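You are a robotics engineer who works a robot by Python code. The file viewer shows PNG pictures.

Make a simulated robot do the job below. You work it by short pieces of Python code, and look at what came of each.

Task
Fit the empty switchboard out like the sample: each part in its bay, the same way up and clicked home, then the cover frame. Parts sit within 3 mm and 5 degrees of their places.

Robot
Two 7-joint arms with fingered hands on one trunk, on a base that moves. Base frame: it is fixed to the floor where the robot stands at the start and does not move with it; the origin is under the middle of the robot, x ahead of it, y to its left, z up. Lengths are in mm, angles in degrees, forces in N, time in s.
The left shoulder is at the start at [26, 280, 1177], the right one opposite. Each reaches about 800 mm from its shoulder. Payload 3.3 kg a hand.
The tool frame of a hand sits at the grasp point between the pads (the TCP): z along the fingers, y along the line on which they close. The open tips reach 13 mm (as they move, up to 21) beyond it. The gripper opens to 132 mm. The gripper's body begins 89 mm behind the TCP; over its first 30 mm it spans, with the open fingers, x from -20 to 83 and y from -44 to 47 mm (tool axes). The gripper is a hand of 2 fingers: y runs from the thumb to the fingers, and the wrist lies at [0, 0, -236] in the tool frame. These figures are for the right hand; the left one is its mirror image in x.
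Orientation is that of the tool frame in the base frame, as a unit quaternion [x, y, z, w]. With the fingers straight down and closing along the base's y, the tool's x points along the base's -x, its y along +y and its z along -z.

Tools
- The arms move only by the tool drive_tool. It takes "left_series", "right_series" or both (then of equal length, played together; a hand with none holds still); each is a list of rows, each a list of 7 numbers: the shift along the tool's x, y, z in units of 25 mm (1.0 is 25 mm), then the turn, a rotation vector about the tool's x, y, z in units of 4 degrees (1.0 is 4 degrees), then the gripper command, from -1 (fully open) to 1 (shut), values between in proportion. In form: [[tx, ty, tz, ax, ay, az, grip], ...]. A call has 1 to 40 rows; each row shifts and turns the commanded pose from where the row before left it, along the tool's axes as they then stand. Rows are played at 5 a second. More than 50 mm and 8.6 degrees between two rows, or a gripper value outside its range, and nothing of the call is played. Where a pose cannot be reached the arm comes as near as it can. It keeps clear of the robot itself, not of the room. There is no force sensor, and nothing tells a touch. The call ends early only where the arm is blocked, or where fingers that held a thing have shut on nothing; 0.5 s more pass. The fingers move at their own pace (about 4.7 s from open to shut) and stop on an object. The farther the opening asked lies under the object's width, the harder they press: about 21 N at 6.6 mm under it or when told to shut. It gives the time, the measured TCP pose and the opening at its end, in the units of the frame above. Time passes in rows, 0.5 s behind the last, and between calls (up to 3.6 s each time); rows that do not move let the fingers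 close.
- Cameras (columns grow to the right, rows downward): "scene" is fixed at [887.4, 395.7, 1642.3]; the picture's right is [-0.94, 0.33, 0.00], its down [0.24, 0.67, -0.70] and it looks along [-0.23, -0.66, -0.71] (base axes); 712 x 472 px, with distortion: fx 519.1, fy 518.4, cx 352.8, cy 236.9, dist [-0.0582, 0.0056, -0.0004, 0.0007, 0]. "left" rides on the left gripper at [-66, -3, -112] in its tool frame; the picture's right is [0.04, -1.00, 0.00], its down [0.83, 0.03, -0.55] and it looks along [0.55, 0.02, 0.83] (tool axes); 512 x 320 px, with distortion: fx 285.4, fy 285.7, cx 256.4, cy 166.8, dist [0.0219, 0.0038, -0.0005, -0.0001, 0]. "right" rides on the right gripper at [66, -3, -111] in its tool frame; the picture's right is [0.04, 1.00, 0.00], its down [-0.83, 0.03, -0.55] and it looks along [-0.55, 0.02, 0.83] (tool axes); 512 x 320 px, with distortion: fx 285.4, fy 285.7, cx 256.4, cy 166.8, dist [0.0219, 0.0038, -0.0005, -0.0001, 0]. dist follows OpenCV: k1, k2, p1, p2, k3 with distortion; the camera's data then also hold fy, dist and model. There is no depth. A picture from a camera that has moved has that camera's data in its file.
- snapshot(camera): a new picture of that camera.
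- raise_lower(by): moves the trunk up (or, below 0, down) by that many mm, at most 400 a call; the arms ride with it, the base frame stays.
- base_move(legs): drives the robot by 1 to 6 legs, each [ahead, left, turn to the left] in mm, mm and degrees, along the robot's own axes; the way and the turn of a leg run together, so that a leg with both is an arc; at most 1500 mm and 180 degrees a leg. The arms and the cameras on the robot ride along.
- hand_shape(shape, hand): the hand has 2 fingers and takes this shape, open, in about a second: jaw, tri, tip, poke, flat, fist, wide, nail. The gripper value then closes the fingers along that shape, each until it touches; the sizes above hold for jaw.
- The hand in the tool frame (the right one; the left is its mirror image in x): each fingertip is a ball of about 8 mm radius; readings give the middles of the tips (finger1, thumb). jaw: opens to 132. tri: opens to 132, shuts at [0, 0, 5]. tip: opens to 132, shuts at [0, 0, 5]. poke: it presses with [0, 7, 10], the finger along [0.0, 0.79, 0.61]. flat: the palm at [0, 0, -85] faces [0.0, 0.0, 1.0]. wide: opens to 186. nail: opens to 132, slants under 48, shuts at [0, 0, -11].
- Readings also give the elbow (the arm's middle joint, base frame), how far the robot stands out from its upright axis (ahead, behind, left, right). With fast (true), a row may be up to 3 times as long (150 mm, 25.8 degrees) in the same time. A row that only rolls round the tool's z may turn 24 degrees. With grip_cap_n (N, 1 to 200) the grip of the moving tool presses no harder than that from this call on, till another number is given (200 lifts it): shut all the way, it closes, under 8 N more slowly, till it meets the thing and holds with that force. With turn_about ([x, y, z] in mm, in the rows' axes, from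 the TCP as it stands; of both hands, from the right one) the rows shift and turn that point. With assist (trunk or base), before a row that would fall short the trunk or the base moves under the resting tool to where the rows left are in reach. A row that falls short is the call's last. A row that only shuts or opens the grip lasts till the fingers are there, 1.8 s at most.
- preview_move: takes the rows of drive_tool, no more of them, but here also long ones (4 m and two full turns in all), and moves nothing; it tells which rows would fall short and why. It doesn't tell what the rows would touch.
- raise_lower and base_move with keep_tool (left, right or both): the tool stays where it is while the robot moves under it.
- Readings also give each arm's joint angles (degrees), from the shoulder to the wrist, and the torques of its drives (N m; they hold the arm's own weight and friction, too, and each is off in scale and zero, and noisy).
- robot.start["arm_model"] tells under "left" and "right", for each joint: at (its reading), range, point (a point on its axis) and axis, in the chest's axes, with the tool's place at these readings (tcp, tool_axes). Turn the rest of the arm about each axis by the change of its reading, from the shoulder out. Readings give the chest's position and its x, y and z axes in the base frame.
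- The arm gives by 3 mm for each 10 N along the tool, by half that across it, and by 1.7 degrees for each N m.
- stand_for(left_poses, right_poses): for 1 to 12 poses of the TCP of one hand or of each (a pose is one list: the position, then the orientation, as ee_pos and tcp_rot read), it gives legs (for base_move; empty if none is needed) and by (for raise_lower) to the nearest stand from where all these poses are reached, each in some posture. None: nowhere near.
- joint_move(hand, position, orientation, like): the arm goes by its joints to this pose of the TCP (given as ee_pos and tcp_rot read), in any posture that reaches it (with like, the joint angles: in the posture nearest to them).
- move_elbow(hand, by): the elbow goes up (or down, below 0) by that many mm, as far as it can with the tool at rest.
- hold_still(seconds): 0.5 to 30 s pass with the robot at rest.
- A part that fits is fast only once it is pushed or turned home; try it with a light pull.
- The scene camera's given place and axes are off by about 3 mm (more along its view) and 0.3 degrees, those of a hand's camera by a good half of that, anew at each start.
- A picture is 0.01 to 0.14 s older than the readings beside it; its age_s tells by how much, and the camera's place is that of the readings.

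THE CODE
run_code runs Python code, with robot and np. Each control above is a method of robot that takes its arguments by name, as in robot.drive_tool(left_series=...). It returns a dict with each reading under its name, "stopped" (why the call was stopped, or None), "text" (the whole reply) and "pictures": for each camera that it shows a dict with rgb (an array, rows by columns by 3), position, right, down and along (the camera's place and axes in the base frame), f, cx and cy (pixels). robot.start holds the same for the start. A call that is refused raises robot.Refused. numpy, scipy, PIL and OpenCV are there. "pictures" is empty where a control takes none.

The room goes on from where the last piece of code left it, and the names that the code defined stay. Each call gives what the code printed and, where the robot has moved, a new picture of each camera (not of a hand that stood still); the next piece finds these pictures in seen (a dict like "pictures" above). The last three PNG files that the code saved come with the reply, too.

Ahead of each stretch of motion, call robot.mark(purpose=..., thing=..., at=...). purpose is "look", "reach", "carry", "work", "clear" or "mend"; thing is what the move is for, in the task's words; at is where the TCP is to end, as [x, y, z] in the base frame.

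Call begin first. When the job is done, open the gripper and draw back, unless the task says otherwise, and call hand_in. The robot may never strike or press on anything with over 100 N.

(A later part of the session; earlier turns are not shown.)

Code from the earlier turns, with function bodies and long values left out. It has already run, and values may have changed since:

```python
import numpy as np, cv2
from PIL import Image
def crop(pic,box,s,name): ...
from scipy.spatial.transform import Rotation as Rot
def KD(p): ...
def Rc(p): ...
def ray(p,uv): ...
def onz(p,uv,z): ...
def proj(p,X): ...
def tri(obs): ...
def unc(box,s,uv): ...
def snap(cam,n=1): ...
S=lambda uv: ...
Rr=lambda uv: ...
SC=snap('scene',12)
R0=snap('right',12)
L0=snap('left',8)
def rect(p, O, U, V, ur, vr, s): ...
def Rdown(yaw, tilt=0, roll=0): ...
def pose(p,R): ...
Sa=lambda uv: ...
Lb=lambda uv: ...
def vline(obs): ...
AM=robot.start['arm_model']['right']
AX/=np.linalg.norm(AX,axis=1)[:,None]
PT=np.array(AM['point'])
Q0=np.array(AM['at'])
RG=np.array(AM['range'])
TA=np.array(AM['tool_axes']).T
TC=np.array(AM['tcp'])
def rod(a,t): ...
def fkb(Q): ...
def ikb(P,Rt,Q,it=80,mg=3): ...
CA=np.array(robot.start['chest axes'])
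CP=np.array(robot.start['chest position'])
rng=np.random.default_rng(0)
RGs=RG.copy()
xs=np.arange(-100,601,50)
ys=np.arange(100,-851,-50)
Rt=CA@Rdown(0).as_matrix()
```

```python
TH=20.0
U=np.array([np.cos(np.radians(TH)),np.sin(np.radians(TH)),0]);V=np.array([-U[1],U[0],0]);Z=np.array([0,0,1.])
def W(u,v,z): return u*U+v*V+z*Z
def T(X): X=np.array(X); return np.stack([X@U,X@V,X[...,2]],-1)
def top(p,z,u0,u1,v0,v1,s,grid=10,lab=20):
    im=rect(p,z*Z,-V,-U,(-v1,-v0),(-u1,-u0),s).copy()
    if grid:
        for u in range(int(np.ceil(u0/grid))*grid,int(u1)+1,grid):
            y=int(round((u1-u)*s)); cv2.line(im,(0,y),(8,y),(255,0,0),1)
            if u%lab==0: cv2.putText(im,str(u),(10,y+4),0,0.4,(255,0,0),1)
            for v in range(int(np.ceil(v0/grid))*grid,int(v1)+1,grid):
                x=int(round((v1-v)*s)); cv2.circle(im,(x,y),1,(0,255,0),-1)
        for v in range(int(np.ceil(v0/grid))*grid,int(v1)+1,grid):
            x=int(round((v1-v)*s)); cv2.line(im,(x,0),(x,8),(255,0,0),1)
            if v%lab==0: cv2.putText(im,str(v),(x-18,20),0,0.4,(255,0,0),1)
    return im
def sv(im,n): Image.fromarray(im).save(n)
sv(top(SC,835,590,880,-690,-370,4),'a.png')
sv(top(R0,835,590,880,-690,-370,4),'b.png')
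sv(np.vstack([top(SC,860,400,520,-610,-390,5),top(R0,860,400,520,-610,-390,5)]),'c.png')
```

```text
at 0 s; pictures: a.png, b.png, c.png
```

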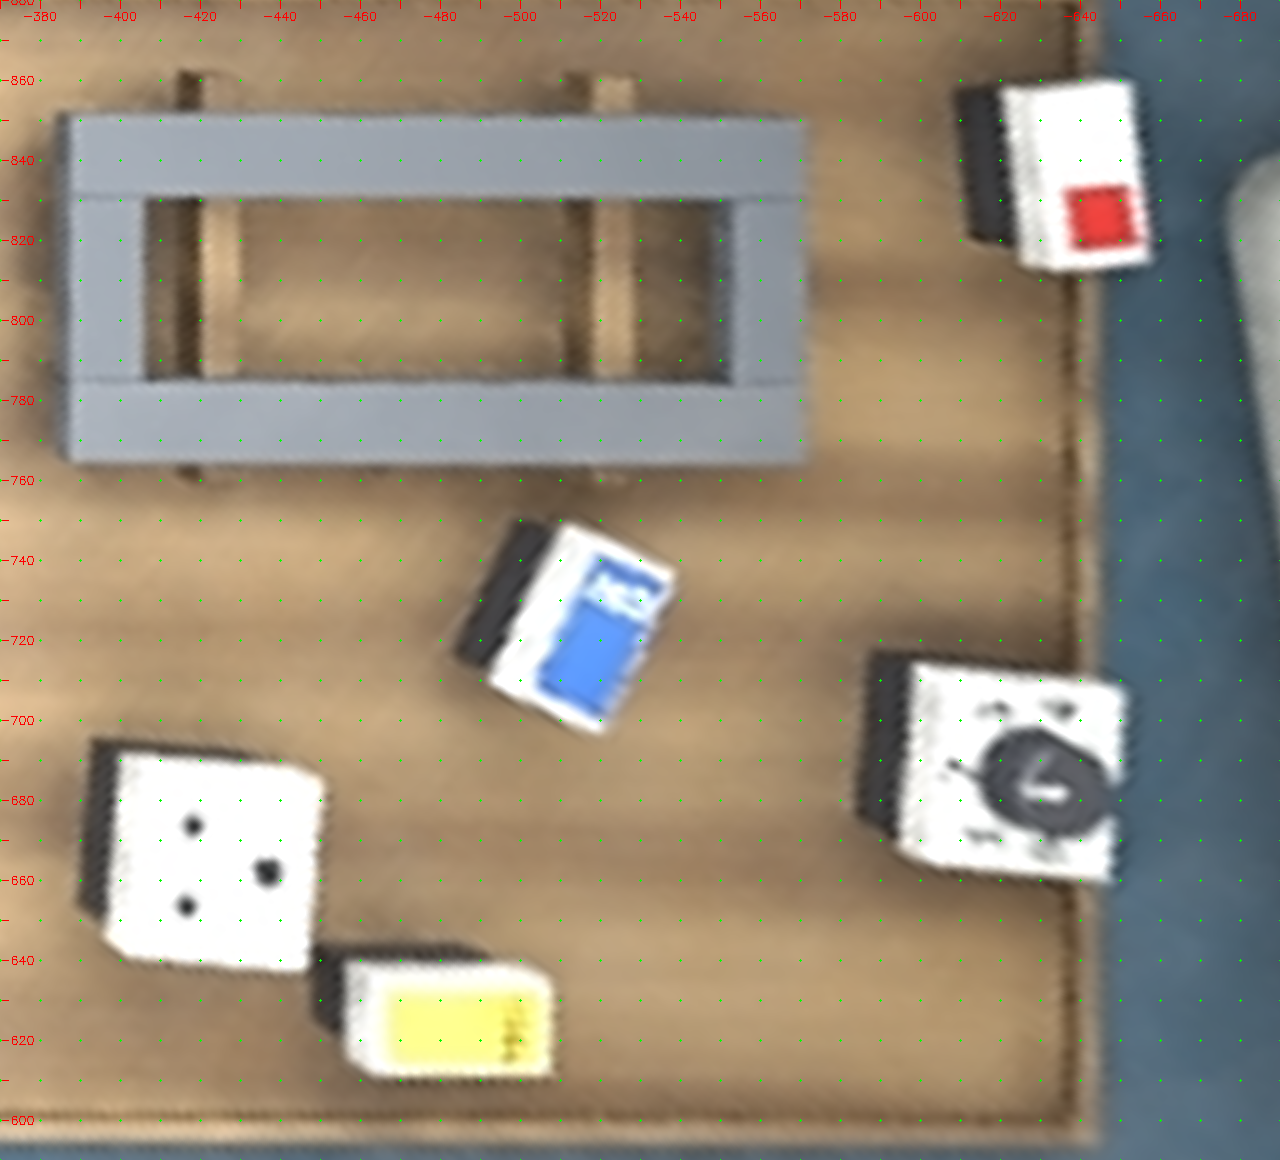

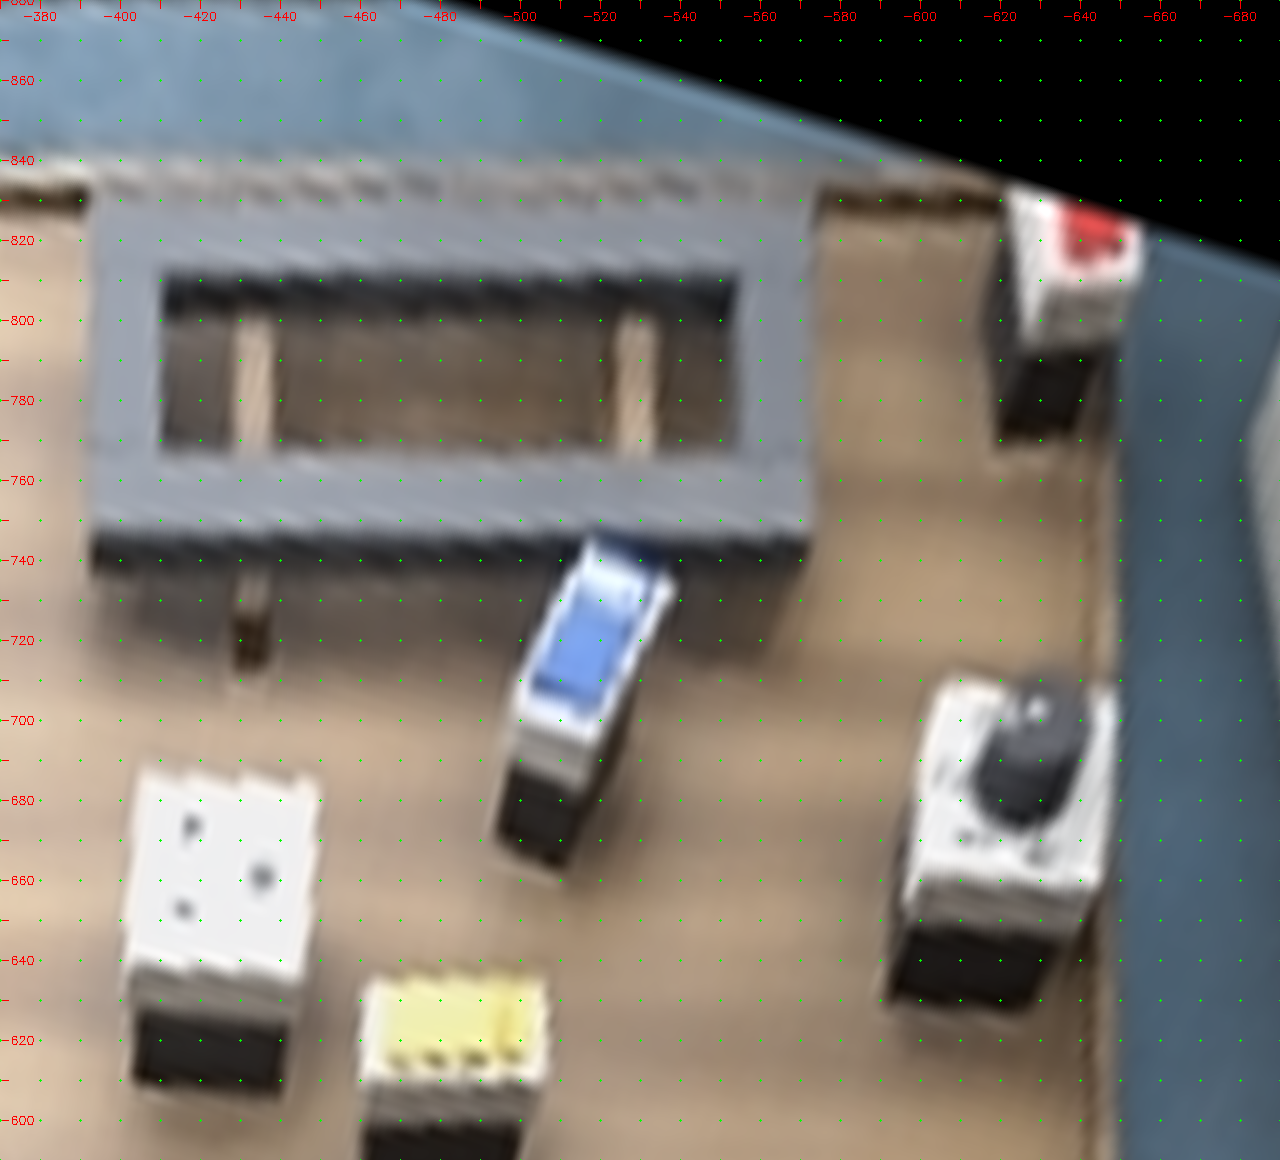

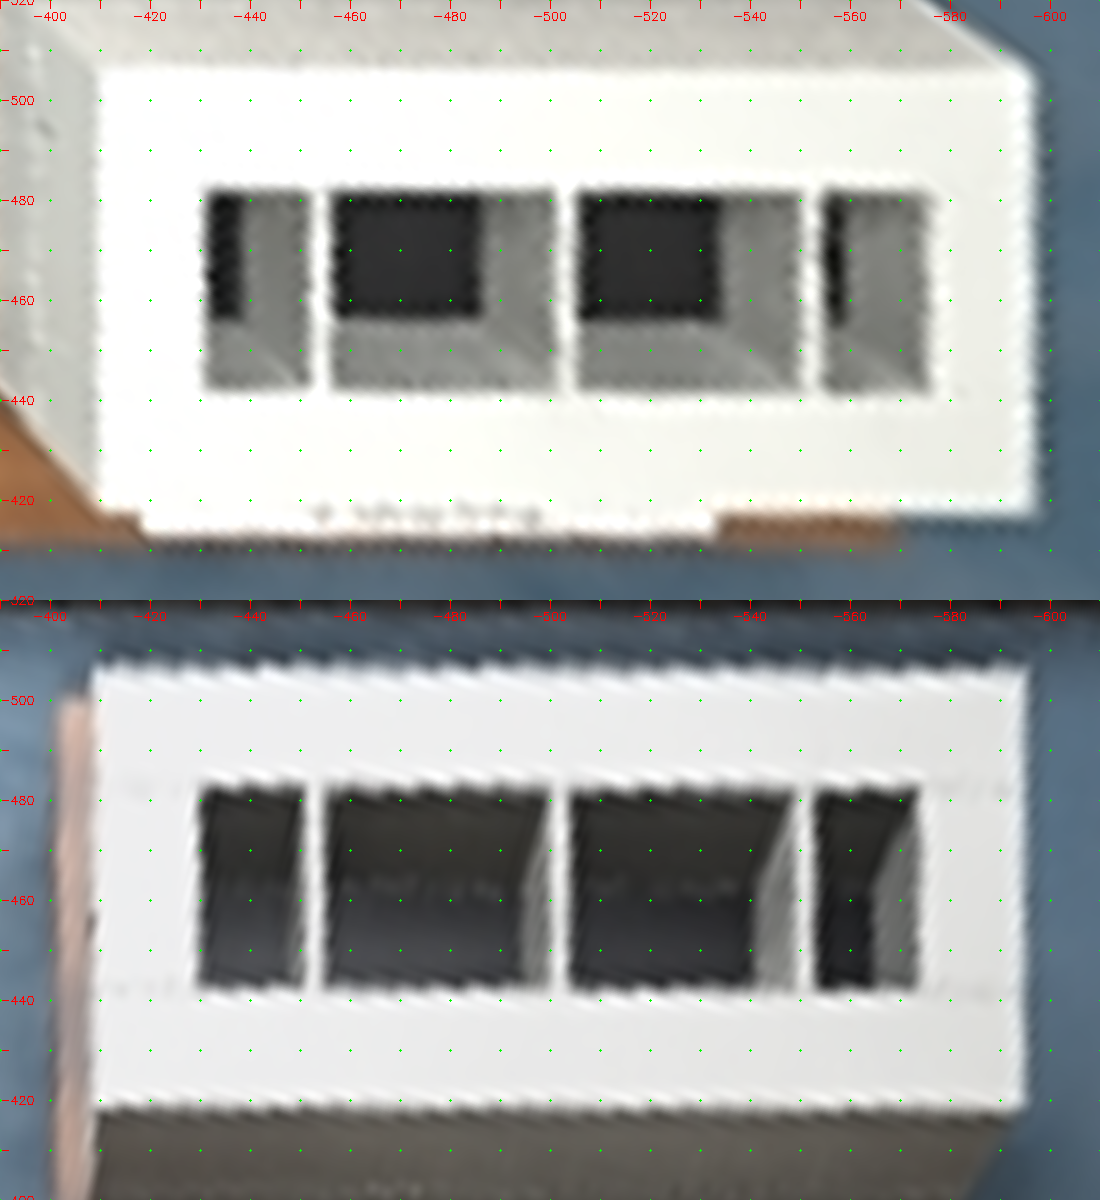

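```python
ST=dict(robot.start)
def cur(h='right'): return np.array(ST[h+'_ee_pos'],float),Rot.from_quat(ST[h+'_tcp_rot'])
def rows_from(p0,R0_,seq):
    rows=[];p,R=np.array(p0,float),R0_
    for q,Rq,g in seq:
        d=R.inv().apply(np.array(q)-p)/25; a=np.degrees((R.inv()*Rq).as_rotvec())/4
        rows.append([float(x) for x in (*d,*a,g)]);p,R=np.array(q,float),Rq
    return rows
def emul(st,u,v,z,psi,dz=0):
    ru,rv,th=st;c,s=np.cos(np.radians(th)),np.sin(np.radians(th))
    return np.array([(u-ru)*c+(v-rv)*s+4.4,-(u-ru)*s+(v-rv)*c-3.8,z-dz]),Rdown(psi-th),0
def prev(st,wps):
    seq=[emul(st,*w) for w in wps]
    r=robot.preview_move(right_series=rows_from(*cur(),seq)); return r
st=(145,-360,42)
r=prev(st,[(700,-643,950,60),(836,-643,880,96),(836,-643,836,96)])
print(r)
r=prev(st,[(700,-643,950,-20),(836,-643,880,-84),(836,-643,836,-84)])
print(r['text'])
```

```text
{'stopped': None, 'text': 'every row is in reach\nright fingertips at the last pose, as now bent (base frame): [[268.0, -632.0, 832.0], [387.0, -719.0, 833.0]]', 'every row is in reach': '', 'right fingertips at the last pose, as now bent (base frame)': [[268.0, -632.0, 832.0], [387.0, -719.0, 833.0]], 'pictures': {}}
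every row is in reach
right fingertips at the last pose, as now bent (base frame): [[387.0, -719.0, 833.0], [268.0, -632.0, 832.0]]
at 0 s; pictures: scene
```

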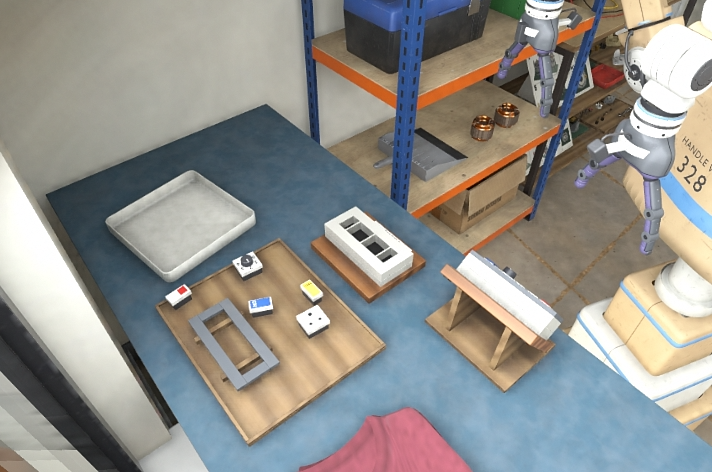

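```python
import time
def short(r): return r['text'].split('\nright fingertips')[0].replace('\n',' | ')[:230]
t0=time.time()
for st in [(145,-360,42),(140,-385,33)]:
  for dz in (0,100,170,240):
    print(st,dz)
    print('  red  ',short(prev(st,[(700,-643,950,60),(836,-643,836,96),(836,-643,930,96,dz*0.4),(640,-560,980,0,dz*0.6),(462,-441,920,-90,dz),(462,-441,870,-90,dz)])))
    print('  sock ',short(prev(st,[(663,-426,930,-5,dz),(663,-426,836,-5,dz),(663,-426,930,-5,dz),(462,-478,920,90,dz),(462,-478,870,90,dz)])))
    print('  frame',short(prev(st,[(805,-484,930,-90,dz),(805,-484,826,-90,dz),(805,-484,930,-90,dz),(462,-503,920,-90,dz),(462,-503,870,-90,dz)])))
print(time.time()-t0)
```

```text
(145, -360, 42) 0
  red   right hand would fall short: row 5, 6 (row 5: joint 2, 4 at its end (1 is at the shoulder); short by 141.0 mm and 57.0 degrees; the last pose is in reach with the trunk moved by 100.0 mm; with assist the robot looks for a place fr
  sock  right hand would fall short: row 4, 5 (row 4: joint 2, 4 at its end (1 is at the shoulder); short by 97.0 mm and 44.0 degrees; the last pose is in reach with the trunk moved by 150.0 mm; with assist the robot looks for a place fro
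  frame right hand would fall short: row 4, 5 (row 4: joint 5, 7 at its end (1 is at the shoulder); short by 214.0 mm and 0.0 degrees; the last pose is in reach with the trunk moved by 150.0 mm; with assist the robot looks for a place fro
(145, -360, 42) 100
  red   right hand would fall short: row 5, 6 (row 5: joint 4 at its end (1 is at the shoulder); short by 142.0 mm and 54.0 degrees; another posture of the arm reaches the last pose; with assist the robot looks for a place from which the 
  sock  right hand would fall short: row 2, 4, 5 (row 2: joint 1, 2 at its end (1 is at the shoulder); short by 18.0 mm and 0.0 degrees; the last pose is in reach with the trunk moved by 50.0 mm; with assist the robot looks for a place fr
  frame right hand would fall short: row 2, 3, 4, 5 (row 2: joint 1, 7 at its end (1 is at the shoulder); short by 71.0 mm and 0.0 degrees; the last pose is in reach with the trunk moved by 50.0 mm; with assist the robot looks for a place
(145, -360, 42) 170
  red   right hand would fall short: row 5, 6 (row 5: joint 2, 4, 7 at its end (1 is at the shoulder); short by 84.0 mm and 31.0 degrees; another posture of the arm reaches the last pose; with assist the robot looks for a place from which
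  sock  right hand would fall short: row 2, 3, 4, 5 (row 2: joint 1, 2 at its end (1 is at the shoulder); short by 88.0 mm and 0.0 degrees; another posture of the arm reaches the last pose; with assist the robot looks for a place from whi
  frame right hand would fall short: row 1, 2, 3, 4, 5 (row 1: joint 1, 7 at its end (1 is at the shoulder); short by 29.0 mm and 8.0 degrees; another posture of the arm reaches the last pose; with assist the robot looks for a place from 
(145, -360, 42) 240
  red   right hand would fall short: row 5, 6 (row 5: joint 1, 2 at its end (1 is at the shoulder); short by 119.0 mm and 41.0 degrees; another posture of the arm reaches the last pose; with assist the robot looks for a place from which t
  sock  right hand would fall short: row 1, 2, 3, 4, 5 (row 1: joint 1, 2 at its end (1 is at the shoulder); short by 66.0 mm and 7.0 degrees; another posture of the arm reaches the last pose; with assist the robot looks for a place from 
  frame right hand would fall short: row 1, 2, 3, 4, 5 (row 1: joint 1, 2 at its end (1 is at the shoulder); short by 92.0 mm and 23.0 degrees; another posture of the arm reaches the last pose; with assist the robot looks for a place from
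(140, -385, 33) 0
  red   right hand would fall short: row 2, 5, 6 (row 2: joint 1 at its end (1 is at the shoulder); short by 21.0 mm and 4.0 degrees; another posture of the arm reaches the last pose; with assist the robot looks for a place from which the
  sock  right hand would fall short: row 2, 4, 5 (row 2: joint 1, 2 at its end (1 is at the shoulder); short by 8.0 mm and 0.0 degrees; the last pose is in reach with the trunk moved by 50.0 mm; with assist the robot looks for a place fro
  frame right hand would fall short: row 1, 2, 3, 4, 5 (row 1: joint 1, 2, 5 at its end (1 is at the shoulder); short by 37.0 mm and 13.0 degrees; the last pose is in reach with the trunk moved by 100.0 mm; with assist the robot looks for
(140, -385, 33) 100
  red   right hand would fall short: row 2, 3, 5, 6 (row 2: joint 1 at its end (1 is at the shoulder); short by 21.0 mm and 4.0 degrees; another posture of the arm reaches the last pose; with assist the robot looks for a place from which 
  sock  right hand would fall short: row 1, 2, 3, 4, 5 (row 1: joint 1, 2 at its end (1 is at the shoulder); short by 10.0 mm and 1.0 degrees; another posture of the arm reaches the last pose; with assist the robot looks for a place from 
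  frame right hand would fall short: row 1, 2, 3, 4, 5 (row 1: joint 1, 2 at its end (1 is at the shoulder); short by 55.0 mm and 16.0 degrees; another posture of the arm reaches the last pose; with assist the robot looks for a place from
(140, -385, 33) 170
  red   right hand would fall short: row 2, 3, 5, 6 (row 2: joint 1 at its end (1 is at the shoulder); short by 21.0 mm and 4.0 degrees; another posture of the arm reaches the last pose; with assist the robot looks for a place from which 
  sock  right hand would fall short: row 1, 2, 3, 4, 5 (row 1: joint 1, 2 at its end (1 is at the shoulder); short by 65.0 mm and 6.0 degrees; another posture of the arm reaches the last pose; with assist the robot looks for a place from 
  frame right hand would fall short: row 1, 2, 3, 4, 5 (row 1: joint 1, 2 at its end (1 is at the shoulder); short by 98.0 mm and 27.0 degrees; another posture of the arm reaches the last pose; with assist the robot looks for a place from
(140, -385, 33) 240
  red   right hand would fall short: row 2, 3, 4, 5, 6 (row 2: joint 1 at its end (1 is at the shoulder); short by 21.0 mm and 4.0 degrees; another posture of the arm reaches the last pose; with assist the robot looks for a place from whi
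  sock  right hand would fall short: row 1, 2, 3, 4, 5 (row 1: joint 1, 2 at its end (1 is at the shoulder); short by 125.0 mm and 10.0 degrees; another posture of the arm reaches the last pose; with assist the robot looks for a place fro
  frame right hand would fall short: row 1, 2, 3, 4, 5 (row 1: joint 1, 2 at its end (1 is at the shoulder); short by 149.0 mm and 36.0 degrees; another posture of the arm reaches the last pose; with assist the robot looks for a place fro
11.98199987411499
at 0 s; pictures: scene
```

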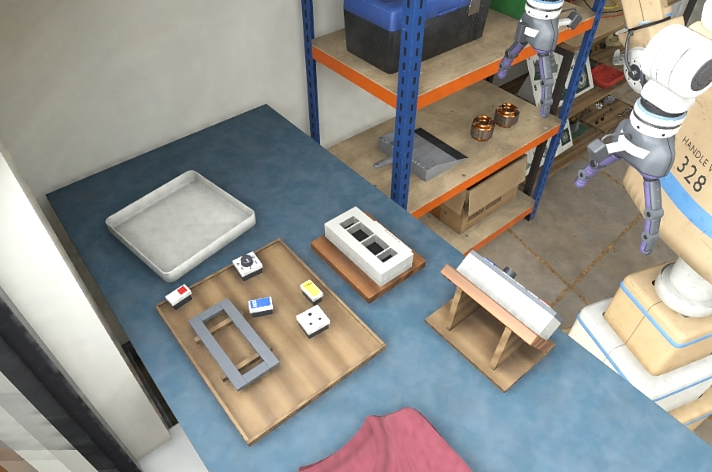

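```python
def sols(p,R,n=300,mg=2,free7=True):
    if free7: RG[6]=[-1000,1000]
    Pq=np.repeat(((np.array(p,float)-CP)@CA.T)[None],n,0); Qi=rng.uniform(RGs[:,0],RGs[:,1],(n,7))
    Q,e=ikb(Pq,CA@R.as_matrix(),Qi,70,mg); RG[:]=RGs
    Q=Q[e<0.5]; Q[:,6]=(Q[:,6]+180)%360-180
    return Q
def marg(Q): return np.minimum(Q-RGs[:,0],RGs[:,1]-Q)[:,:6].min(1)
for p in [(280,-280,880),(400,-280,850),(520,-280,836),(450,-550,836),(330,-680,836),(200,-500,880),(300,-100,880)]:
    Q=sols(p,Rdown(0)); E=fkb(Q)[2][:,3]@CA+CP; m=marg(Q)
    print(p,len(Q)); keep=[]
    for i in np.argsort(-m):
        if all(np.abs(Q[i,:6]-Q[j,:6]).max()>30 for j in keep): keep.append(i)
    for i in sorted(keep,key=lambda i:Q[i,0]): print('   ',Q[i].round(),'elbow',E[i].round(),'m',m[i].round())
```

```text
(280, -280, 880) 129
    [-54. 142.  44. 136. -56.   3.  89.] elbow [ 238. -443. 1297.] m 5.0
    [ 109.   46. -110.  136.  -76.    3.   88.] elbow [ 241. -471. 1233.] m 8.0
    [ 129.   35. -140.  136.  -51.    3.   89.] elbow [ 238. -433. 1310.] m 7.0
(400, -280, 850) 52
    [ 109.   33. -125.  101.  -63.   10.   66.] elbow [ 277. -418. 1240.] m 21.0
(520, -280, 836) 167
    [  49.   -0.   -0.   64.    0. -111.  -90.] elbow [ 260. -280. 1000.] m 4.0
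    [  51.    2.  -13.   61.   30. -112. -112.] elbow [ 265. -285. 1008.] m 3.0
    [  51.   -2.   14.   60.  -33. -112.  -66.] elbow [ 266. -275. 1010.] m 3.0
    [  62.   -1.  -23.   37.   75. -110. -151.] elbow [ 292. -264. 1056.] m 5.0
    [  64.    3.   21.   33.  -78. -107.  -25.] elbow [ 296. -304. 1066.] m 6.0
    [ 90.  -8. 105.  25.  82.  13. 162.] elbow [ 318. -266. 1162.] m 2.0
    [  98.   11. -129.   46.  -65.   30.   39.] elbow [ 317. -315. 1191.] m 18.0
    [100. -11. 135.  50.  59.  33. 135.] elbow [ 316. -244. 1200.] m 12.0
(450, -550, 836) 156
    [  46.   24.   22.   60.    0. -110. -123.] elbow [ 228. -409. 1009.] m 5.0
    [  48.   26.    8.   55.   35. -110. -149.] elbow [ 234. -413. 1020.] m 5.0
    [ 61.  34.  28.  28. -73. -99. -59.] elbow [ 241. -455. 1081.] m 11.0
    [  61.   25.   -0.   32.   71. -103.  178.] elbow [ 268. -404. 1069.] m 12.0
    [ 77.  23.  24.  10.  77. -71. 166.] elbow [ 288. -405. 1136.] m 7.0
    [ 79.  40. -18.   4. -76. -63. -51.] elbow [ 257. -459. 1152.] m 2.0
    [  95.   39. -128.   32.  -71.   32.   -3.] elbow [ 267. -446. 1172.] m 13.0
    [ 96.  25. 128.  37.  67.  34. 112.] elbow [ 282. -423. 1181.] m 17.0
(330, -680, 836) 241
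    [-61. 129. -16.  60.  -9.  47.  30.] elbow [ 195. -513. 1235.] m 5.0
    [  37.   37.   40.   60.    0. -110. -143.] elbow [ 171. -471. 1009.] m 5.0
    [  38.   40.   27.   56.   34. -110. -168.] elbow [ 175. -477. 1019.] m 5.0
    [  40.   37.   51.   56.  -31. -110. -120.] elbow [ 176. -475. 1017.] m 5.0
    [  50.   50.   46.   29.  -73. -100.  -80.] elbow [ 168. -516. 1077.] m 11.0
    [  56.   42.   14.   30.   72. -101.  155.] elbow [ 214. -480. 1075.] m 12.0
    [ 65.  59.   5.  10. -77. -71. -71.] elbow [ 172. -531. 1136.] m 7.0
    [ 78.  44.  36.   4.  76. -63. 146.] elbow [ 223. -495. 1152.] m 2.0
    [  97.   60. -132.   34.  -70.   32.  -21.] elbow [ 193. -521. 1175.] m 14.0
    [ 99.  44. 127.  40.  63.  35.  89.] elbow [ 219. -500. 1186.] m 20.0
    [112.  45. 143.  56.  32.  44.  61.] elbow [ 217. -498. 1223.] m 4.0
(200, -500, 880) 145
    [-22. 144. -41. 130.  -9.   8.  37.] elbow [ 136. -465. 1376.] m 3.0
    [ -4. 127. -33. 130. -39.   7.  34.] elbow [  66. -523. 1336.] m 14.0
    [ 23. 108. -35. 129. -69.   5.  31.] elbow [  21. -562. 1255.] m 15.0
    [109.   7. 102. 129.  68.   5.  45.] elbow [ 301. -341. 1257.] m 15.0
    [131.  15. 120. 130.  37.   7.  42.] elbow [ 250. -377. 1340.] m 14.0
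    [151.  29. 135. 131.   4.   8.  39.] elbow [ 170. -438. 1378.] m 12.0
(300, -100, 880) 58
    [ 117.    4. -118.  117.  -56.   11.  110.] elbow [ 297. -276. 1288.] m 27.0
    [ 134.  -10. -141.  119.  -23.   16.  118.] elbow [ 251. -213. 1352.] m 6.0
at 0 s; pictures: none, as the robot has not moved
```

```python
FAM={'B':(np.array([85,-15,-145,30,-80,-20,0]),np.array([160,90,-90,135,0,50,0])),
     'C':(np.array([85,-15,90,30,-10,-20,0]),np.array([160,70,145,135,80,50,0])),
     'A':(np.array([-60,90,-50,40,-70,-20,0]),np.array([30,145,45,135,20,50,0]))}
def infam(Q,f):
    if f=='B': return (Q[:,0]>60)&(Q[:,2]<-60)
    if f=='C': return (Q[:,0]>60)&(Q[:,2]>60)
    return (Q[:,0]<60)&(Q[:,1]>70)
def margmap(G,f,ns=8,levels=(4,10,16,22)):
    out=np.zeros(len(G),int);RG[6]=[-1000,1000]
    for lv,mg in enumerate(levels):
        idx=np.where(out==lv)[0]
        if not len(idx): break
        Pq=np.repeat((G[idx]-CP)@CA.T,ns,0);Qi=rng.uniform(*FAM[f],(len(Pq),7));Qi[:,6]=50
        Q,e=ikb(Pq,Rt,Qi,35,mg);ok=((e<1)&infam(Q,f)).reshape(-1,ns).any(1);out[idx[ok]]=lv+1
    RG[:]=RGs;return out
xs=np.arange(0,561,40); ys=np.arange(-120,-841,-40)
for z in (920,836,740,640):
    G=np.array([[x,y,z] for x in xs for y in ys],float)
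    M={f:margmap(G,f).reshape(len(xs),len(ys)) for f in 'ABC'}
    print('z',z,'cols y',ys[0],'..',ys[-1],'A | B | C')
    for i in range(len(xs)-1,-1,-1): print('%5d'%xs[i],' | '.join(''.join('.1234'[k] for k in M[f][i]) for f in 'ABC'))
```

```text
z 920 cols y -120 .. -840 A | B | C
  560 ................... | ................... | ...................
  520 ................... | 12222221........... | .11122221..........
  480 ................... | 3333332222......... | ....1223332........
  440 ......1111111...... | 443333322221....... | .....12334431......
  400 .....122233221..... | 4443332222111...... | .....112344442.....
  360 ....12233344432.... | 44443322211111..... | ......123444442....
  320 ....123344444442... | 4433332211......... | ......1234444442...
  280 ...11112344444442.. | 321111111.......... | ......12344444441..
  240 .......1234444444.. | 21................. | .......1234444444..
  200 .........134444443. | ................... | .........134444442.
  160 ..........23444444. | ................... | ..........23444444.
  120 ..........13344444. | ..........1........ | ..........13444444.
   80 ..........123344443 | ..........121...... | ..........124444423
   40 ...........12234444 | ...........1211.... | ...........24444411
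    0 ...........11134444 | ............1221... | ...........244443..
z 836 cols y -120 .. -840 A | B | C
  560 ................... | ................... | ...................
  520 ................... | .2333332........... | .2112332...........
  480 ................... | 33333333331........ | ....1223331........
  440 ................... | 444443333333....... | .....1234443.......
  400 .......11111....... | 4444433333333...... | .....112344431.....
  360 .....112222221..... | 44444333333222..... | ......12344444.....
  320 .....1223344331.... | 444433332222222.... | ......123444444....
  280 .....12344444431... | 4322222222111222... | ......1234444443...
  240 ......11234444441.. | 211...1111.11.12... | ......11234444441..
  200 ........124444443.. | 1........11221112.. | ........124444443..
  160 .........134444441. | .........12222212.. | .........13444444..
  120 ..........24444444. | ..........23333211. | ..........24444443.
   80 ..........13444444. | ..........13443322. | ..........13444444.
   40 ..........13344444. | ..........13344332. | ..........13444444.
    0 ..........13344444. | ..........12233443. | ..........13444442.
z 740 cols y -120 .. -840 A | B | C
  560 ................... | ................... | ...................
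  520 ................... | ...1221............ | ..1221.............
  480 ................... | 2444444442......... | 1..1123441.........
  440 ................... | 444444444442....... | ....1123443........
  400 ................... | 4444444444444...... | .....12234441......
  360 ................... | 44444444444444..... | .....112344441.....
  320 ................... | 444444444444444.... | ......12344444.....
  280 ........2313.3..... | 4444444444444442... | ......123444443....
  240 .......22343444.... | 4433333444444444... | ......123444444....
  200 .......334444444... | 33221223344444443.. | ......2334444443...
  160 ......12234444442.. | 321...12234444444.. | ......1223444443...
  120 .......1234444444.. | 21.....1234444444.. | .......123444443...
   80 ........1234444444. | ........124444444.. | ........123444442..
   40 ........1234444444. | ........123444443.. | ........123444444..
    0 ........1234444444. | ........123344431.. | ........1234444442.
z 640 cols y -120 .. -840 A | B | C
  560 ................... | ................... | ...................
  520 ................... | ................... | ...................
  480 ................... | ...1211............ | ...121.............
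  440 ................... | 2344444442......... | 1..112343..........
  400 ................... | 344444444441....... | ....1123442........
  360 ................... | 4444444444443...... | .....1234444.......
  320 ................... | 44444444444442..... | .....12234444......
  280 ................... | 44444444444444..... | ......1234444......
  240 ..........1........ | 444444444444441.... | ......12344443.....
  200 ........144444..... | 444444444444442.... | ......12344443.....
  160 .......24444444.... | 444444444444431.... | ......12333333.....
  120 .......444444444... | 33322222233322..... | ......13333332.....
   80 ......2444444444... | 1111....1111122.... | .....1222222222....
   40 ......1444444444... | ...........1122.... | ...2122.33333331...
    0 .......444444444... | ...........11221... | ...1323324444443...
at 0 s; pictures: none, as the robot has not moved
```

```python
def prev2(wps):
    seq=[emul(*w) for w in wps]
    r=robot.preview_move(right_series=rows_from(*cur(),seq)); 
    return short(r).replace('right hand would fall short: ','').replace(' (1 is at the shoulder)','')[:110]
def cyc(sp,sb,dz,u,v,z,psi,bv,psb=90):
    w=[(sp,u-80,v-20,1000,(psi+sp[2])/2,dz),(sp,u,v,900,psi,dz),(sp,u,v,z,psi,dz),(sp,u,v,900,psi,dz),(sb,600,(v+bv)/2,930,(psi+psb)/2,dz),(sb,462,bv,915,psb,dz),(sb,462,bv,868,psb,dz),(sb,462,bv,915,psb,dz)]
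    return prev2(w)
for th,sh,dz in [(65,(230,-470),50),(65,(235,-470),80),(72,(240,-440),80),(72,(230,-440),50)]:
    c,s=np.cos(np.radians(th)),np.sin(np.radians(th)); off=np.array([280*s+26*c,-280*c+26*s])
    sb=(*(np.array(sh)-off),th); sr=(sb[0]+160,sb[1],th)
    print(np.round(sb),dz)
    print(' red',cyc(sr,sb,dz,836,-643,836,-84,-441))
    print(' sock',cyc(sb,sb,dz,663,-426,836,-5.5,-478))
    print(' dial',cyc(sb,sb,dz,686,-627,836,175,-527))
    print(' blue',cyc(sb,sb,dz,721,-518,836,-115,-564))
    print(' blue2',cyc(sb,sb,dz,721,-518,836,245,-564))
    print(' frame',cyc(sr,sb,dz,805,-484,826,90,-503))
```

```text
[ -35. -375.   65.] 50
 red every row is in reach
 sock every row is in reach
 dial every row is in reach
 blue every row is in reach
 blue2 every row is in reach
 frame every row is in reach
[ -30. -375.   65.] 80
 red every row is in reach
 sock every row is in reach
 dial every row is in reach
 blue every row is in reach
 blue2 row 3 (row 3: joint 1, 7 at its end; short by 5.0 mm and 0.0 degrees; another posture of the arm reaches the l
 frame every row is in reach
[ -34. -378.   72.] 80
 red every row is in reach
 sock every row is in reach
 dial every row is in reach
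 blue every row is in reach
 blue2 every row is in reach
 frame every row is in reach
[ -44. -378.   72.] 50
 red every row is in reach
 sock every row is in reach
 dial every row is in reach
 blue every row is in reach
 blue2 every row is in reach
 frame every row is in reach
at 0 s; pictures: scene
```

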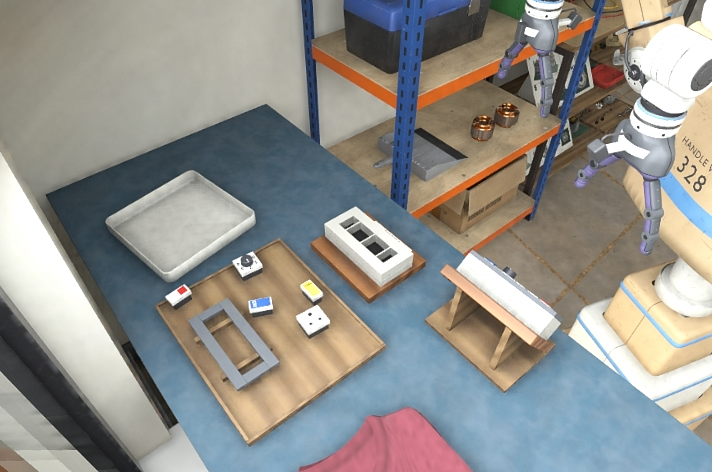

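```python
for sb,dz in [((-25,-345,60),0),((-25,-345,60),60),((-5,-345,60),60),((-45,-345,60),60)]:
    sr=(130,sb[1],sb[2])
    print(np.round(sb),dz)
    print(' red',cyc(sr,sb,dz,836,-643,836,-84,-441))
    print(' sock',cyc(sb,sb,dz,663,-426,836,-5.5,-478))
    print(' dial',cyc(sb,sb,dz,686,-627,836,175,-527))
    print(' blue',cyc(sb,sb,dz,721,-518,836,-115,-564))
    print(' blue2',cyc(sb,sb,dz,721,-518,836,245,-564))
    print(' frame',cyc((90,sb[1],sb[2]),sb,dz,805,-484,826,90,-503))
print('bucket',T(onz(L0,(165,172),0)),T(onz(L0,(156,192),250)))
for uv in [(453,10),(455,135)]: print(T(onz(L0,uv,110)))
print(T(onz(SC,(533,207),100)),T(onz(SC,(480,245),100)),T(onz(SC,(531,220),0)))
print('floor seen',T(onz(L0,(400,240),0)),T(onz(SC,(620,150),0)),T(onz(SC,(560,175),0)))
```

```text
[ -25 -345   60] 0
 red every row is in reach
 sock every row is in reach
 dial every row is in reach
 blue every row is in reach
 blue2 every row is in reach
 frame every row is in reach
[ -25 -345   60] 60
 red every row is in reach
 sock every row is in reach
 dial every row is in reach
 blue row 3 (row 3: joint 1, 7 at its end; short by 7.0 mm and 0.0 degrees; another posture of the arm reaches the l
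 blue2 every row is in reach
 frame every row is in reach
[  -5 -345   60] 60
 red every row is in reach
 sock every row is in reach
 dial every row is in reach
 blue every row is in reach
 blue2 every row is in reach
 frame every row is in reach
[ -45 -345   60] 60
 red every row is in reach
 sock every row is in reach
 dial every row is in reach
 blue row 3 (row 3: joint 1, 7 at its end; short by 38.0 mm and 0.0 degrees; another posture of the arm reaches the 
 blue2 row 3 (row 3: joint 1 at its end; short by 28.0 mm and 0.0 degrees; another posture of the arm reaches the las
 frame every row is in reach
bucket [-224.45  629.39    0.  ] [-179.07  569.01  250.  ]
[  32.84 -731.08  110.  ]
[-485.39 -728.67  110.  ]
[-724.78 -737.61  100.  ] [-362.91 -733.27  100.  ] [-754.07 -740.75   -0.  ]
floor seen [-1224.07  -452.41     0.  ] [-1583.57  -770.74     0.  ] [-1141.25  -851.09     0.  ]
at 0 s; pictures: scene
```

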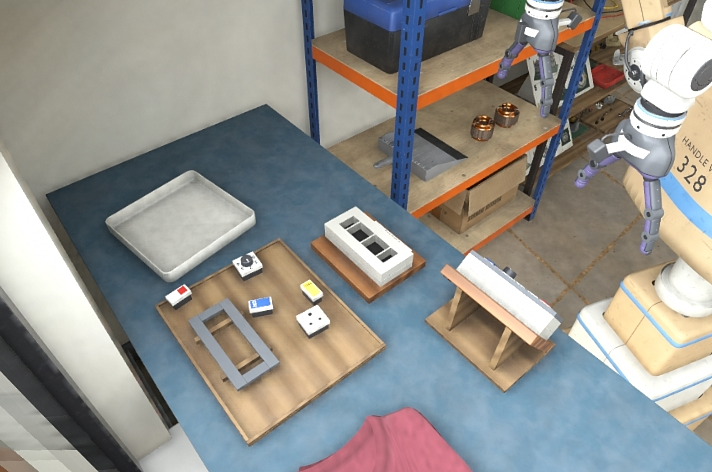

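```python
for z in (880,900,920,940,960,980):
    print(z,'Lcorner',onz(L0,(123,255),z),'Lside',onz(L0,(113,275),z),'Scorner',onz(SC,(623.5,180),z),'Sbottom',onz(SC,(680,257),z),'Lmid',onz(L0,(263,228),z))
for sr in [(115,-330,62),(100,-330,62),(100,-335,68)]:
    sb=(-25,sr[1],sr[2]);dz=0
    print(sr,cyc(sr,sb,0,836,-643,830,-84,-441))
    print(' sock',cyc(sb,sb,dz,663,-426,836,-5.5,-478))
    print(' dial',cyc(sb,sb,dz,686,-627,836,175,-527))
    print(' blue',cyc(sb,sb,dz,721,-518,836,-115,-564))
    print(' blue2',cyc(sb,sb,dz,721,-518,836,245,-564))
    print(' frame',cyc((70,sb[1],sb[2]),sb,dz,805,-484,826,90,-503))
```

```text
880 Lcorner [-21.42 269.41 880.  ] Lside [-80.43 307.06 880.  ] Scorner [ -20.18 -275.45  880.  ] Sbottom [ 34.61 -36.01 880.  ] Lmid [ 39.28  -0.02 880.  ]
900 Lcorner [  2.36 254.44 900.  ] Lside [-53.42 290.02 900.  ] Scorner [   3.64 -257.84  900.  ] Sbottom [ 56.98 -24.68 900.  ] Lmid [ 59.73  -0.22 900.  ]
920 Lcorner [ 26.13 239.47 920.  ] Lside [-26.4  272.99 920.  ] Scorner [  27.45 -240.23  920.  ] Sbottom [ 79.36 -13.36 920.  ] Lmid [ 80.17  -0.41 920.  ]
940 Lcorner [ 49.91 224.5  940.  ] Lside [  0.61 255.95 940.  ] Scorner [  51.26 -222.63  940.  ] Sbottom [101.73  -2.03 940.  ] Lmid [100.62  -0.6  940.  ]
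960 Lcorner [ 73.68 209.53 960.  ] Lside [ 27.62 238.91 960.  ] Scorner [  75.07 -205.02  960.  ] Sbottom [124.1    9.29 960.  ] Lmid [121.06  -0.79 960.  ]
980 Lcorner [ 97.46 194.56 980.  ] Lside [ 54.63 221.88 980.  ] Scorner [  98.88 -187.41  980.  ] Sbottom [146.48  20.62 980.  ] Lmid [141.51  -0.98 980.  ]
(115, -330, 62) every row is in reach
 sock every row is in reach
 dial every row is in reach
 blue every row is in reach
 blue2 every row is in reach
 frame every row is in reach
(100, -330, 62) every row is in reach
 sock every row is in reach
 dial every row is in reach
 blue every row is in reach
 blue2 every row is in reach
 frame every row is in reach
(100, -335, 68) row 6, 8 (row 6: joint 4 at its end; short by 10.0 mm and 5.0 degrees; the last pose is in reach with the trun
 sock every row is in reach
 dial every row is in reach
 blue row 6, 7, 8 (row 6: joint 2, 5 at its end; short by 23.0 mm and 17.0 degrees; another posture of the arm reach
 blue2 every row is in reach
 frame every row is in reach
at 0 s; pictures: scene
```

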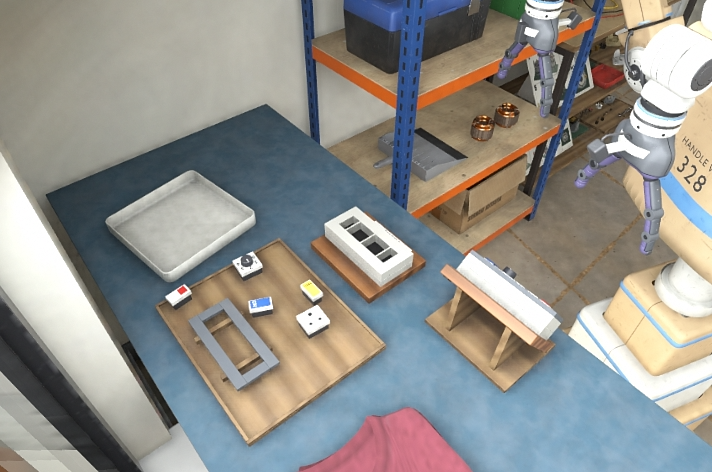

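```python
def upd(r,show=True):
    for k,v in r.items():
        if k!='pictures': ST[k]=v
    if show: status(r)
    return r
def psi_of(R):
    x=R.apply([1,0,0]); return np.degrees(np.arctan2(-x@V,-x@U))
def status(r=None):
    p,R=cur(); b=ST['robot x, y, heading']
    print('t',ST['time'],'stop',ST['stopped'],'TCP',T(p),'psi %.2f'%psi_of(R),'tilt',np.degrees(T(R.apply([0,0,1]))[:2]),'w',ST['right_grip_width'],'tips',ST['right_fingertips'])
    print('   q',ST['right_joint angles'],'tq',ST['right_joint torques'],'base',T([b[0],b[1],0])[:2],round(b[2]-TH,1),'chest z',ST['chest position'][2],'elbow',T(ST['right_elbow']).round())
def leg_to(u,v,th):
    b=ST['robot x, y, heading']; d=W(u,v,0)[:2]-np.array(b[:2]); phi=np.radians(th+TH-b[2]) if th is not None else 0
    a=np.radians(b[2])+phi/2; k=np.sinc(phi/2/np.pi)
    return [float((d[0]*np.cos(a)+d[1]*np.sin(a))/k),float((-d[0]*np.sin(a)+d[1]*np.cos(a))/k),float(np.degrees(phi))]
def mark(purpose,thing,uvz): robot.mark(purpose=purpose,thing=thing,at=[round(float(x),1) for x in W(*uvz)])
leg=leg_to(110,-330,60);print(leg)
mark('reach','red indicator lamp part',(836.5,-643.5,836))
r=upd(robot.base_move(legs=[leg])); print(r['text'])
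```

```text
[-11.004530918694961, -371.51400295182685, 80.1]
t 3.8 stop None TCP [ 539.69 -236.12 1141.3 ] psi 59.70 tilt [-0.11 -0.04] w 132.1 tips [[0.4, 73.4, 4.9], [-0.5, -73.7, 5.4]]
   q [-8.1, 146.7, 39.3, 113.7, -75.3, 57.0, 57.8] tq [8.19, 3.38, 1.66, -2.94, 0.02, -0.05, 0.12] base [ 107.29 -327.12] 59.6 chest z 1177.7 elbow [ 521. -463. 1421.]
time: 3.8
left_ee_pos: [273.6, 71.8, 1132.3]
left_tcp_rot: [-0.641, 0.767, 0.0, -0.001]
left_grip_width: 132.0
left_shape: jaw
left_fingertips: [[-0.9, 74.0, 5.7], [0.0, -74.7, 4.9]]
left_joint angles: [150.2, -16.7, -119.0, 69.7, -65.3, 68.1, -93.3]
left_joint torques: [9.95, 6.8, 1.83, -4.12, 0.07, 0.05, 0.04]
left_elbow: [74.1, -59.8, 1403.3]
right_ee_pos: [587.9, -37.3, 1141.3]
right_tcp_rot: [-0.641, 0.768, 0.0, -0.001]
right_grip_width: 132.1
right_shape: jaw
right_fingertips: [[0.4, 73.4, 4.9], [-0.5, -73.7, 5.4]]
right_joint angles: [-8.1, 146.7, 39.3, 113.7, -75.3, 57.0, 57.8]
right_joint torques: [8.19, 3.38, 1.66, -2.94, 0.02, -0.05, 0.12]
right_elbow: [647.7, -256.8, 1421.2]
trunk travel left (down, up): [-459.0, 302.0]
robot x, y, heading: [212.7, -270.7, 79.6]
stands out: [438.0, 295.0, 342.0, 502.0]
chest position: [217.8, -260.3, 1177.7]
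chest axes: [[0.1771, 0.9836, -0.0333], [-0.9842, 0.1773, 0.0023], [0.0082, 0.0324, 0.9994]]
cut short: leg 1
at 4 s; pictures: scene, right, left
```

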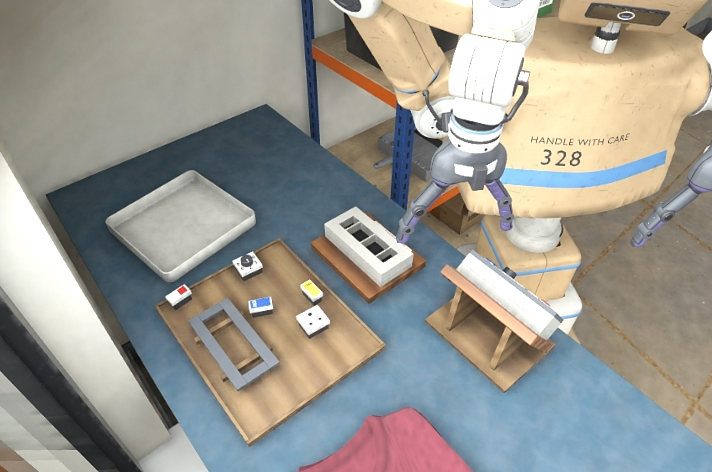

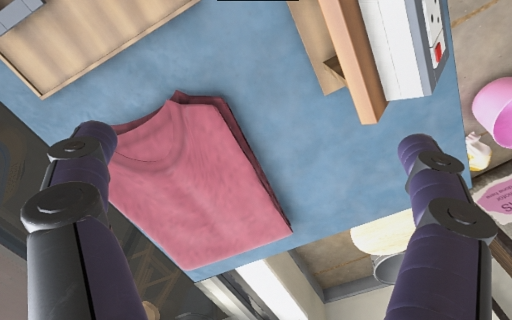

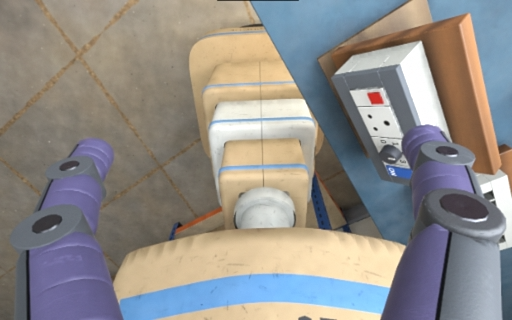

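```python
SC1=snap('scene',6); L1=snap('left',8); R1=snap('right',4)
d=np.abs(SC1['rgb'].astype(int)-SC['rgb']).sum(2); sv(np.clip(d*3,0,255).astype(np.uint8),'a.png')
# rectify the sample face
a=T(np.array([354.96,12.06,882.54])); b=T(np.array([468.15,-143.46,949.29])); print(a,b)
up=W(b[0]-a[0],0,b[2]-a[2]); print(np.linalg.norm(up)); up/=np.linalg.norm(up)
sv(rect(L1,W(*a),-V,-up,(-20,205),(-105,20),5),'b.png')
crop(L1,(150,0,400,250),4,'c.png')
```

```text
[ 337.68 -110.07  882.54] [ 390.85 -294.93  949.29]
85.33998411045222
at 4 s; pictures: a.png, b.png, c.png
```

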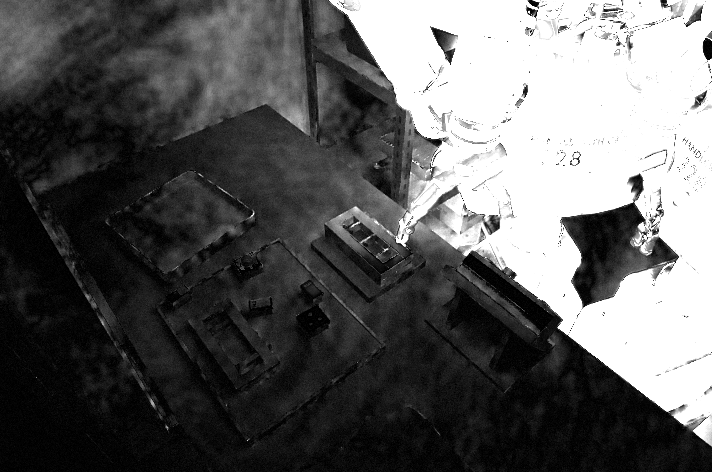

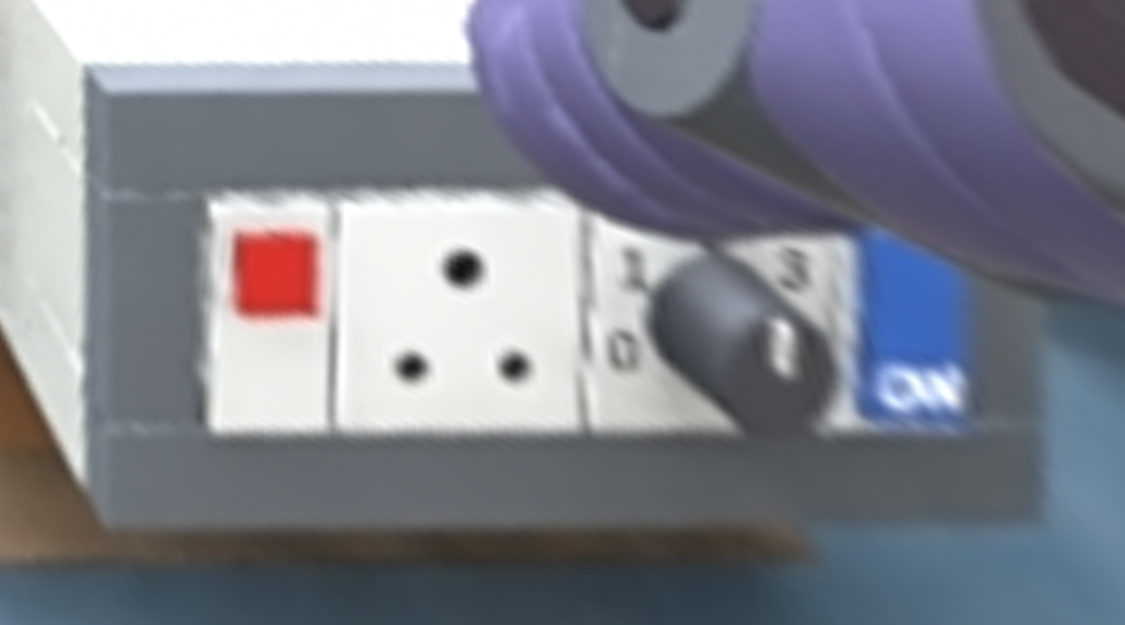

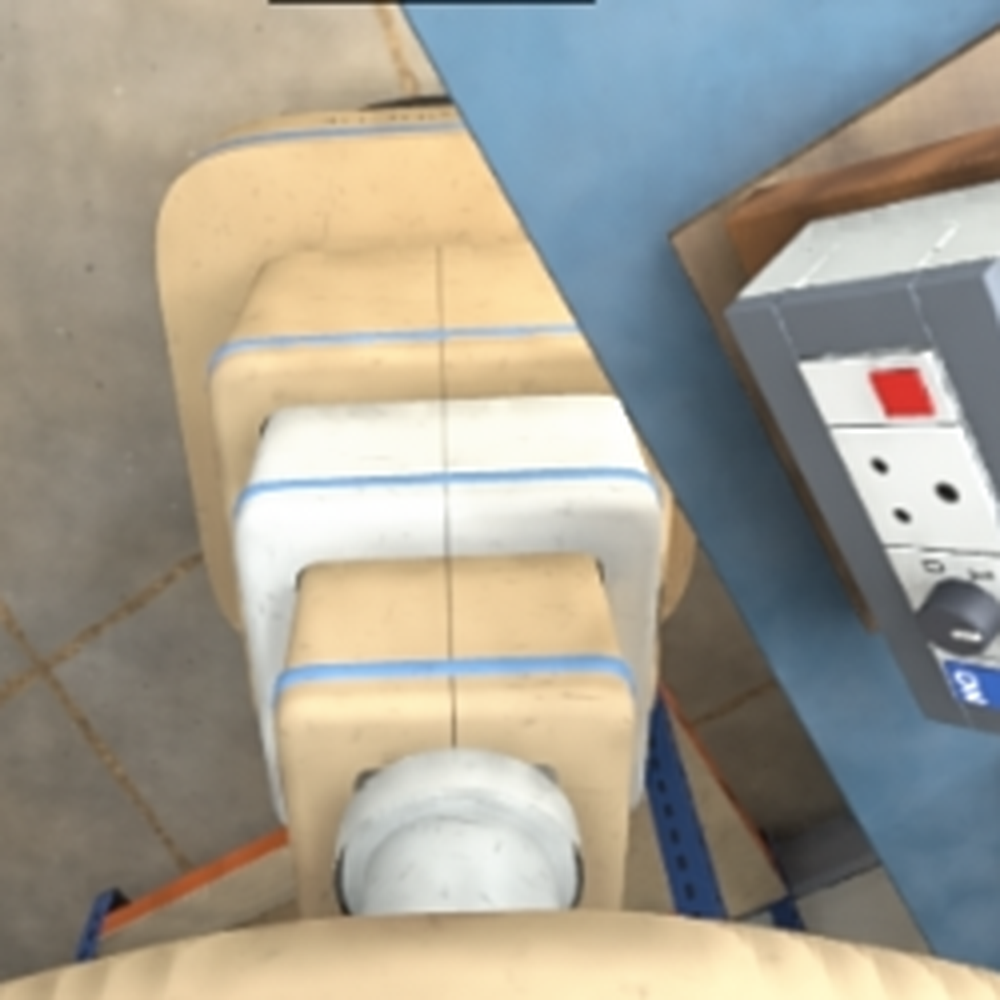

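```python
def gw(w): return float(np.clip(1-w/66.,-1,1))
def Rt_(psi): return Rdown(psi+TH)
CMD={'p':None,'R':None,'g':-1.0}
def plan(pts,g=None,vmax=35,wmax=7.5,ramp=3,blend=60,hold=0,minrows=1,frm=None,gfrac=0.7):
    """pts: list of (u,v,z,psi) with psi continuous from the present one"""
    p0,Rs=frm if frm is not None else cur()
    ps0=psi_of(Rs); ps0+=360*round((CMD.get('psi',ps0)-ps0)/360)
    P=[np.r_[T(p0),ps0]]+[np.array(p,float) for p in pts]
    dense=[P[0]]
    for i in range(1,len(P)-1):
        a,b,c=P[i-1],P[i],P[i+1];la=np.linalg.norm((a-b)[:3]);lc=np.linalg.norm((c-b)[:3])
        A=b+(a-b)*min(.5,blend/max(la,1e-6));C=b+(c-b)*min(.5,blend/max(lc,1e-6))
        for t in np.linspace(0,1,15): dense.append((1-t)**2*A+2*t*(1-t)*b+t*t*C)
    dense.append(P[-1]);dense=np.array(dense);dd=np.diff(dense,axis=0)
    cost=np.maximum(np.linalg.norm(dd[:,:3],axis=1)/vmax,np.abs(dd[:,3])/wmax)+1e-9;s=np.r_[0,np.cumsum(cost)]
    n=max(minrows,1)
    while True:
        w=np.minimum(1,np.minimum(np.arange(1,n+1),np.arange(n,0,-1))/(ramp+1.))
        if w.sum()>=s[-1]: break
        n+=1
    ss=np.cumsum(w)/w.sum()*s[-1]
    Q=np.stack([np.interp(ss,s,dense[:,k]) for k in range(4)],1)
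    err=(Rt_(ps0).inv()*Rs).as_rotvec()
    g0=CMD['g']; g=g0 if g is None else g
    seq=[(W(*q[:3]),Rt_(q[3])*Rot.from_rotvec(err*(1-f/s[-1])),g) for q,f in zip(Q,ss)]
    seq+=[seq[-1]]*hold
    return rows_from(p0,Rs,seq),seq[-1],Q[-1,3]
def go(pts,pv=True,**k):
    rows,last,psi=plan(pts,**k)
    if pv:
        t=robot.preview_move(right_series=rows)['text']
        if not t.startswith('every row'): print('NOT MOVED',t); return None
    r=robot.drive_tool(right_series=rows); CMD.update(p=last[0],R=last[1],g=last[2],psi=psi)
    upd(r); print('   rows',len(rows),'aim',T(last[0]),'miss',T(cur()[0]-last[0]),[l for l in r['text'].split('\n') if l.split(':')[0] not in robot.start])
    return r
mark('reach','red indicator lamp part',(836.5,-643.5,840))
r=go([(760,-540,1030,-55),(836.5,-643.5,905,-84)],g=gw(62))
```

```text
t 9.7 stop None TCP [ 835.73 -641.1   908.3 ] psi -83.60 tilt [0.18 0.14] w 61.0 tips [[-0.1, 38.4, 6.7], [-0.1, -39.5, 4.9]]
   q [0.4, 106.4, -48.7, 44.4, -62.4, 46.4, 102.6] tq [1.57, 14.67, 0.95, -2.81, -0.03, 0.08, 0.11] base [ 107.01 -327.02] 59.5 chest z 1176.1 elbow [ 618. -570. 1237.]
   rows 24 aim [ 836.5 -643.5  905. ] miss [-0.77  2.4   3.3 ] ["right joints allow a turn about the tool's z of: [80.0, -360.0]"]
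at 10 s; pictures: scene, right
```

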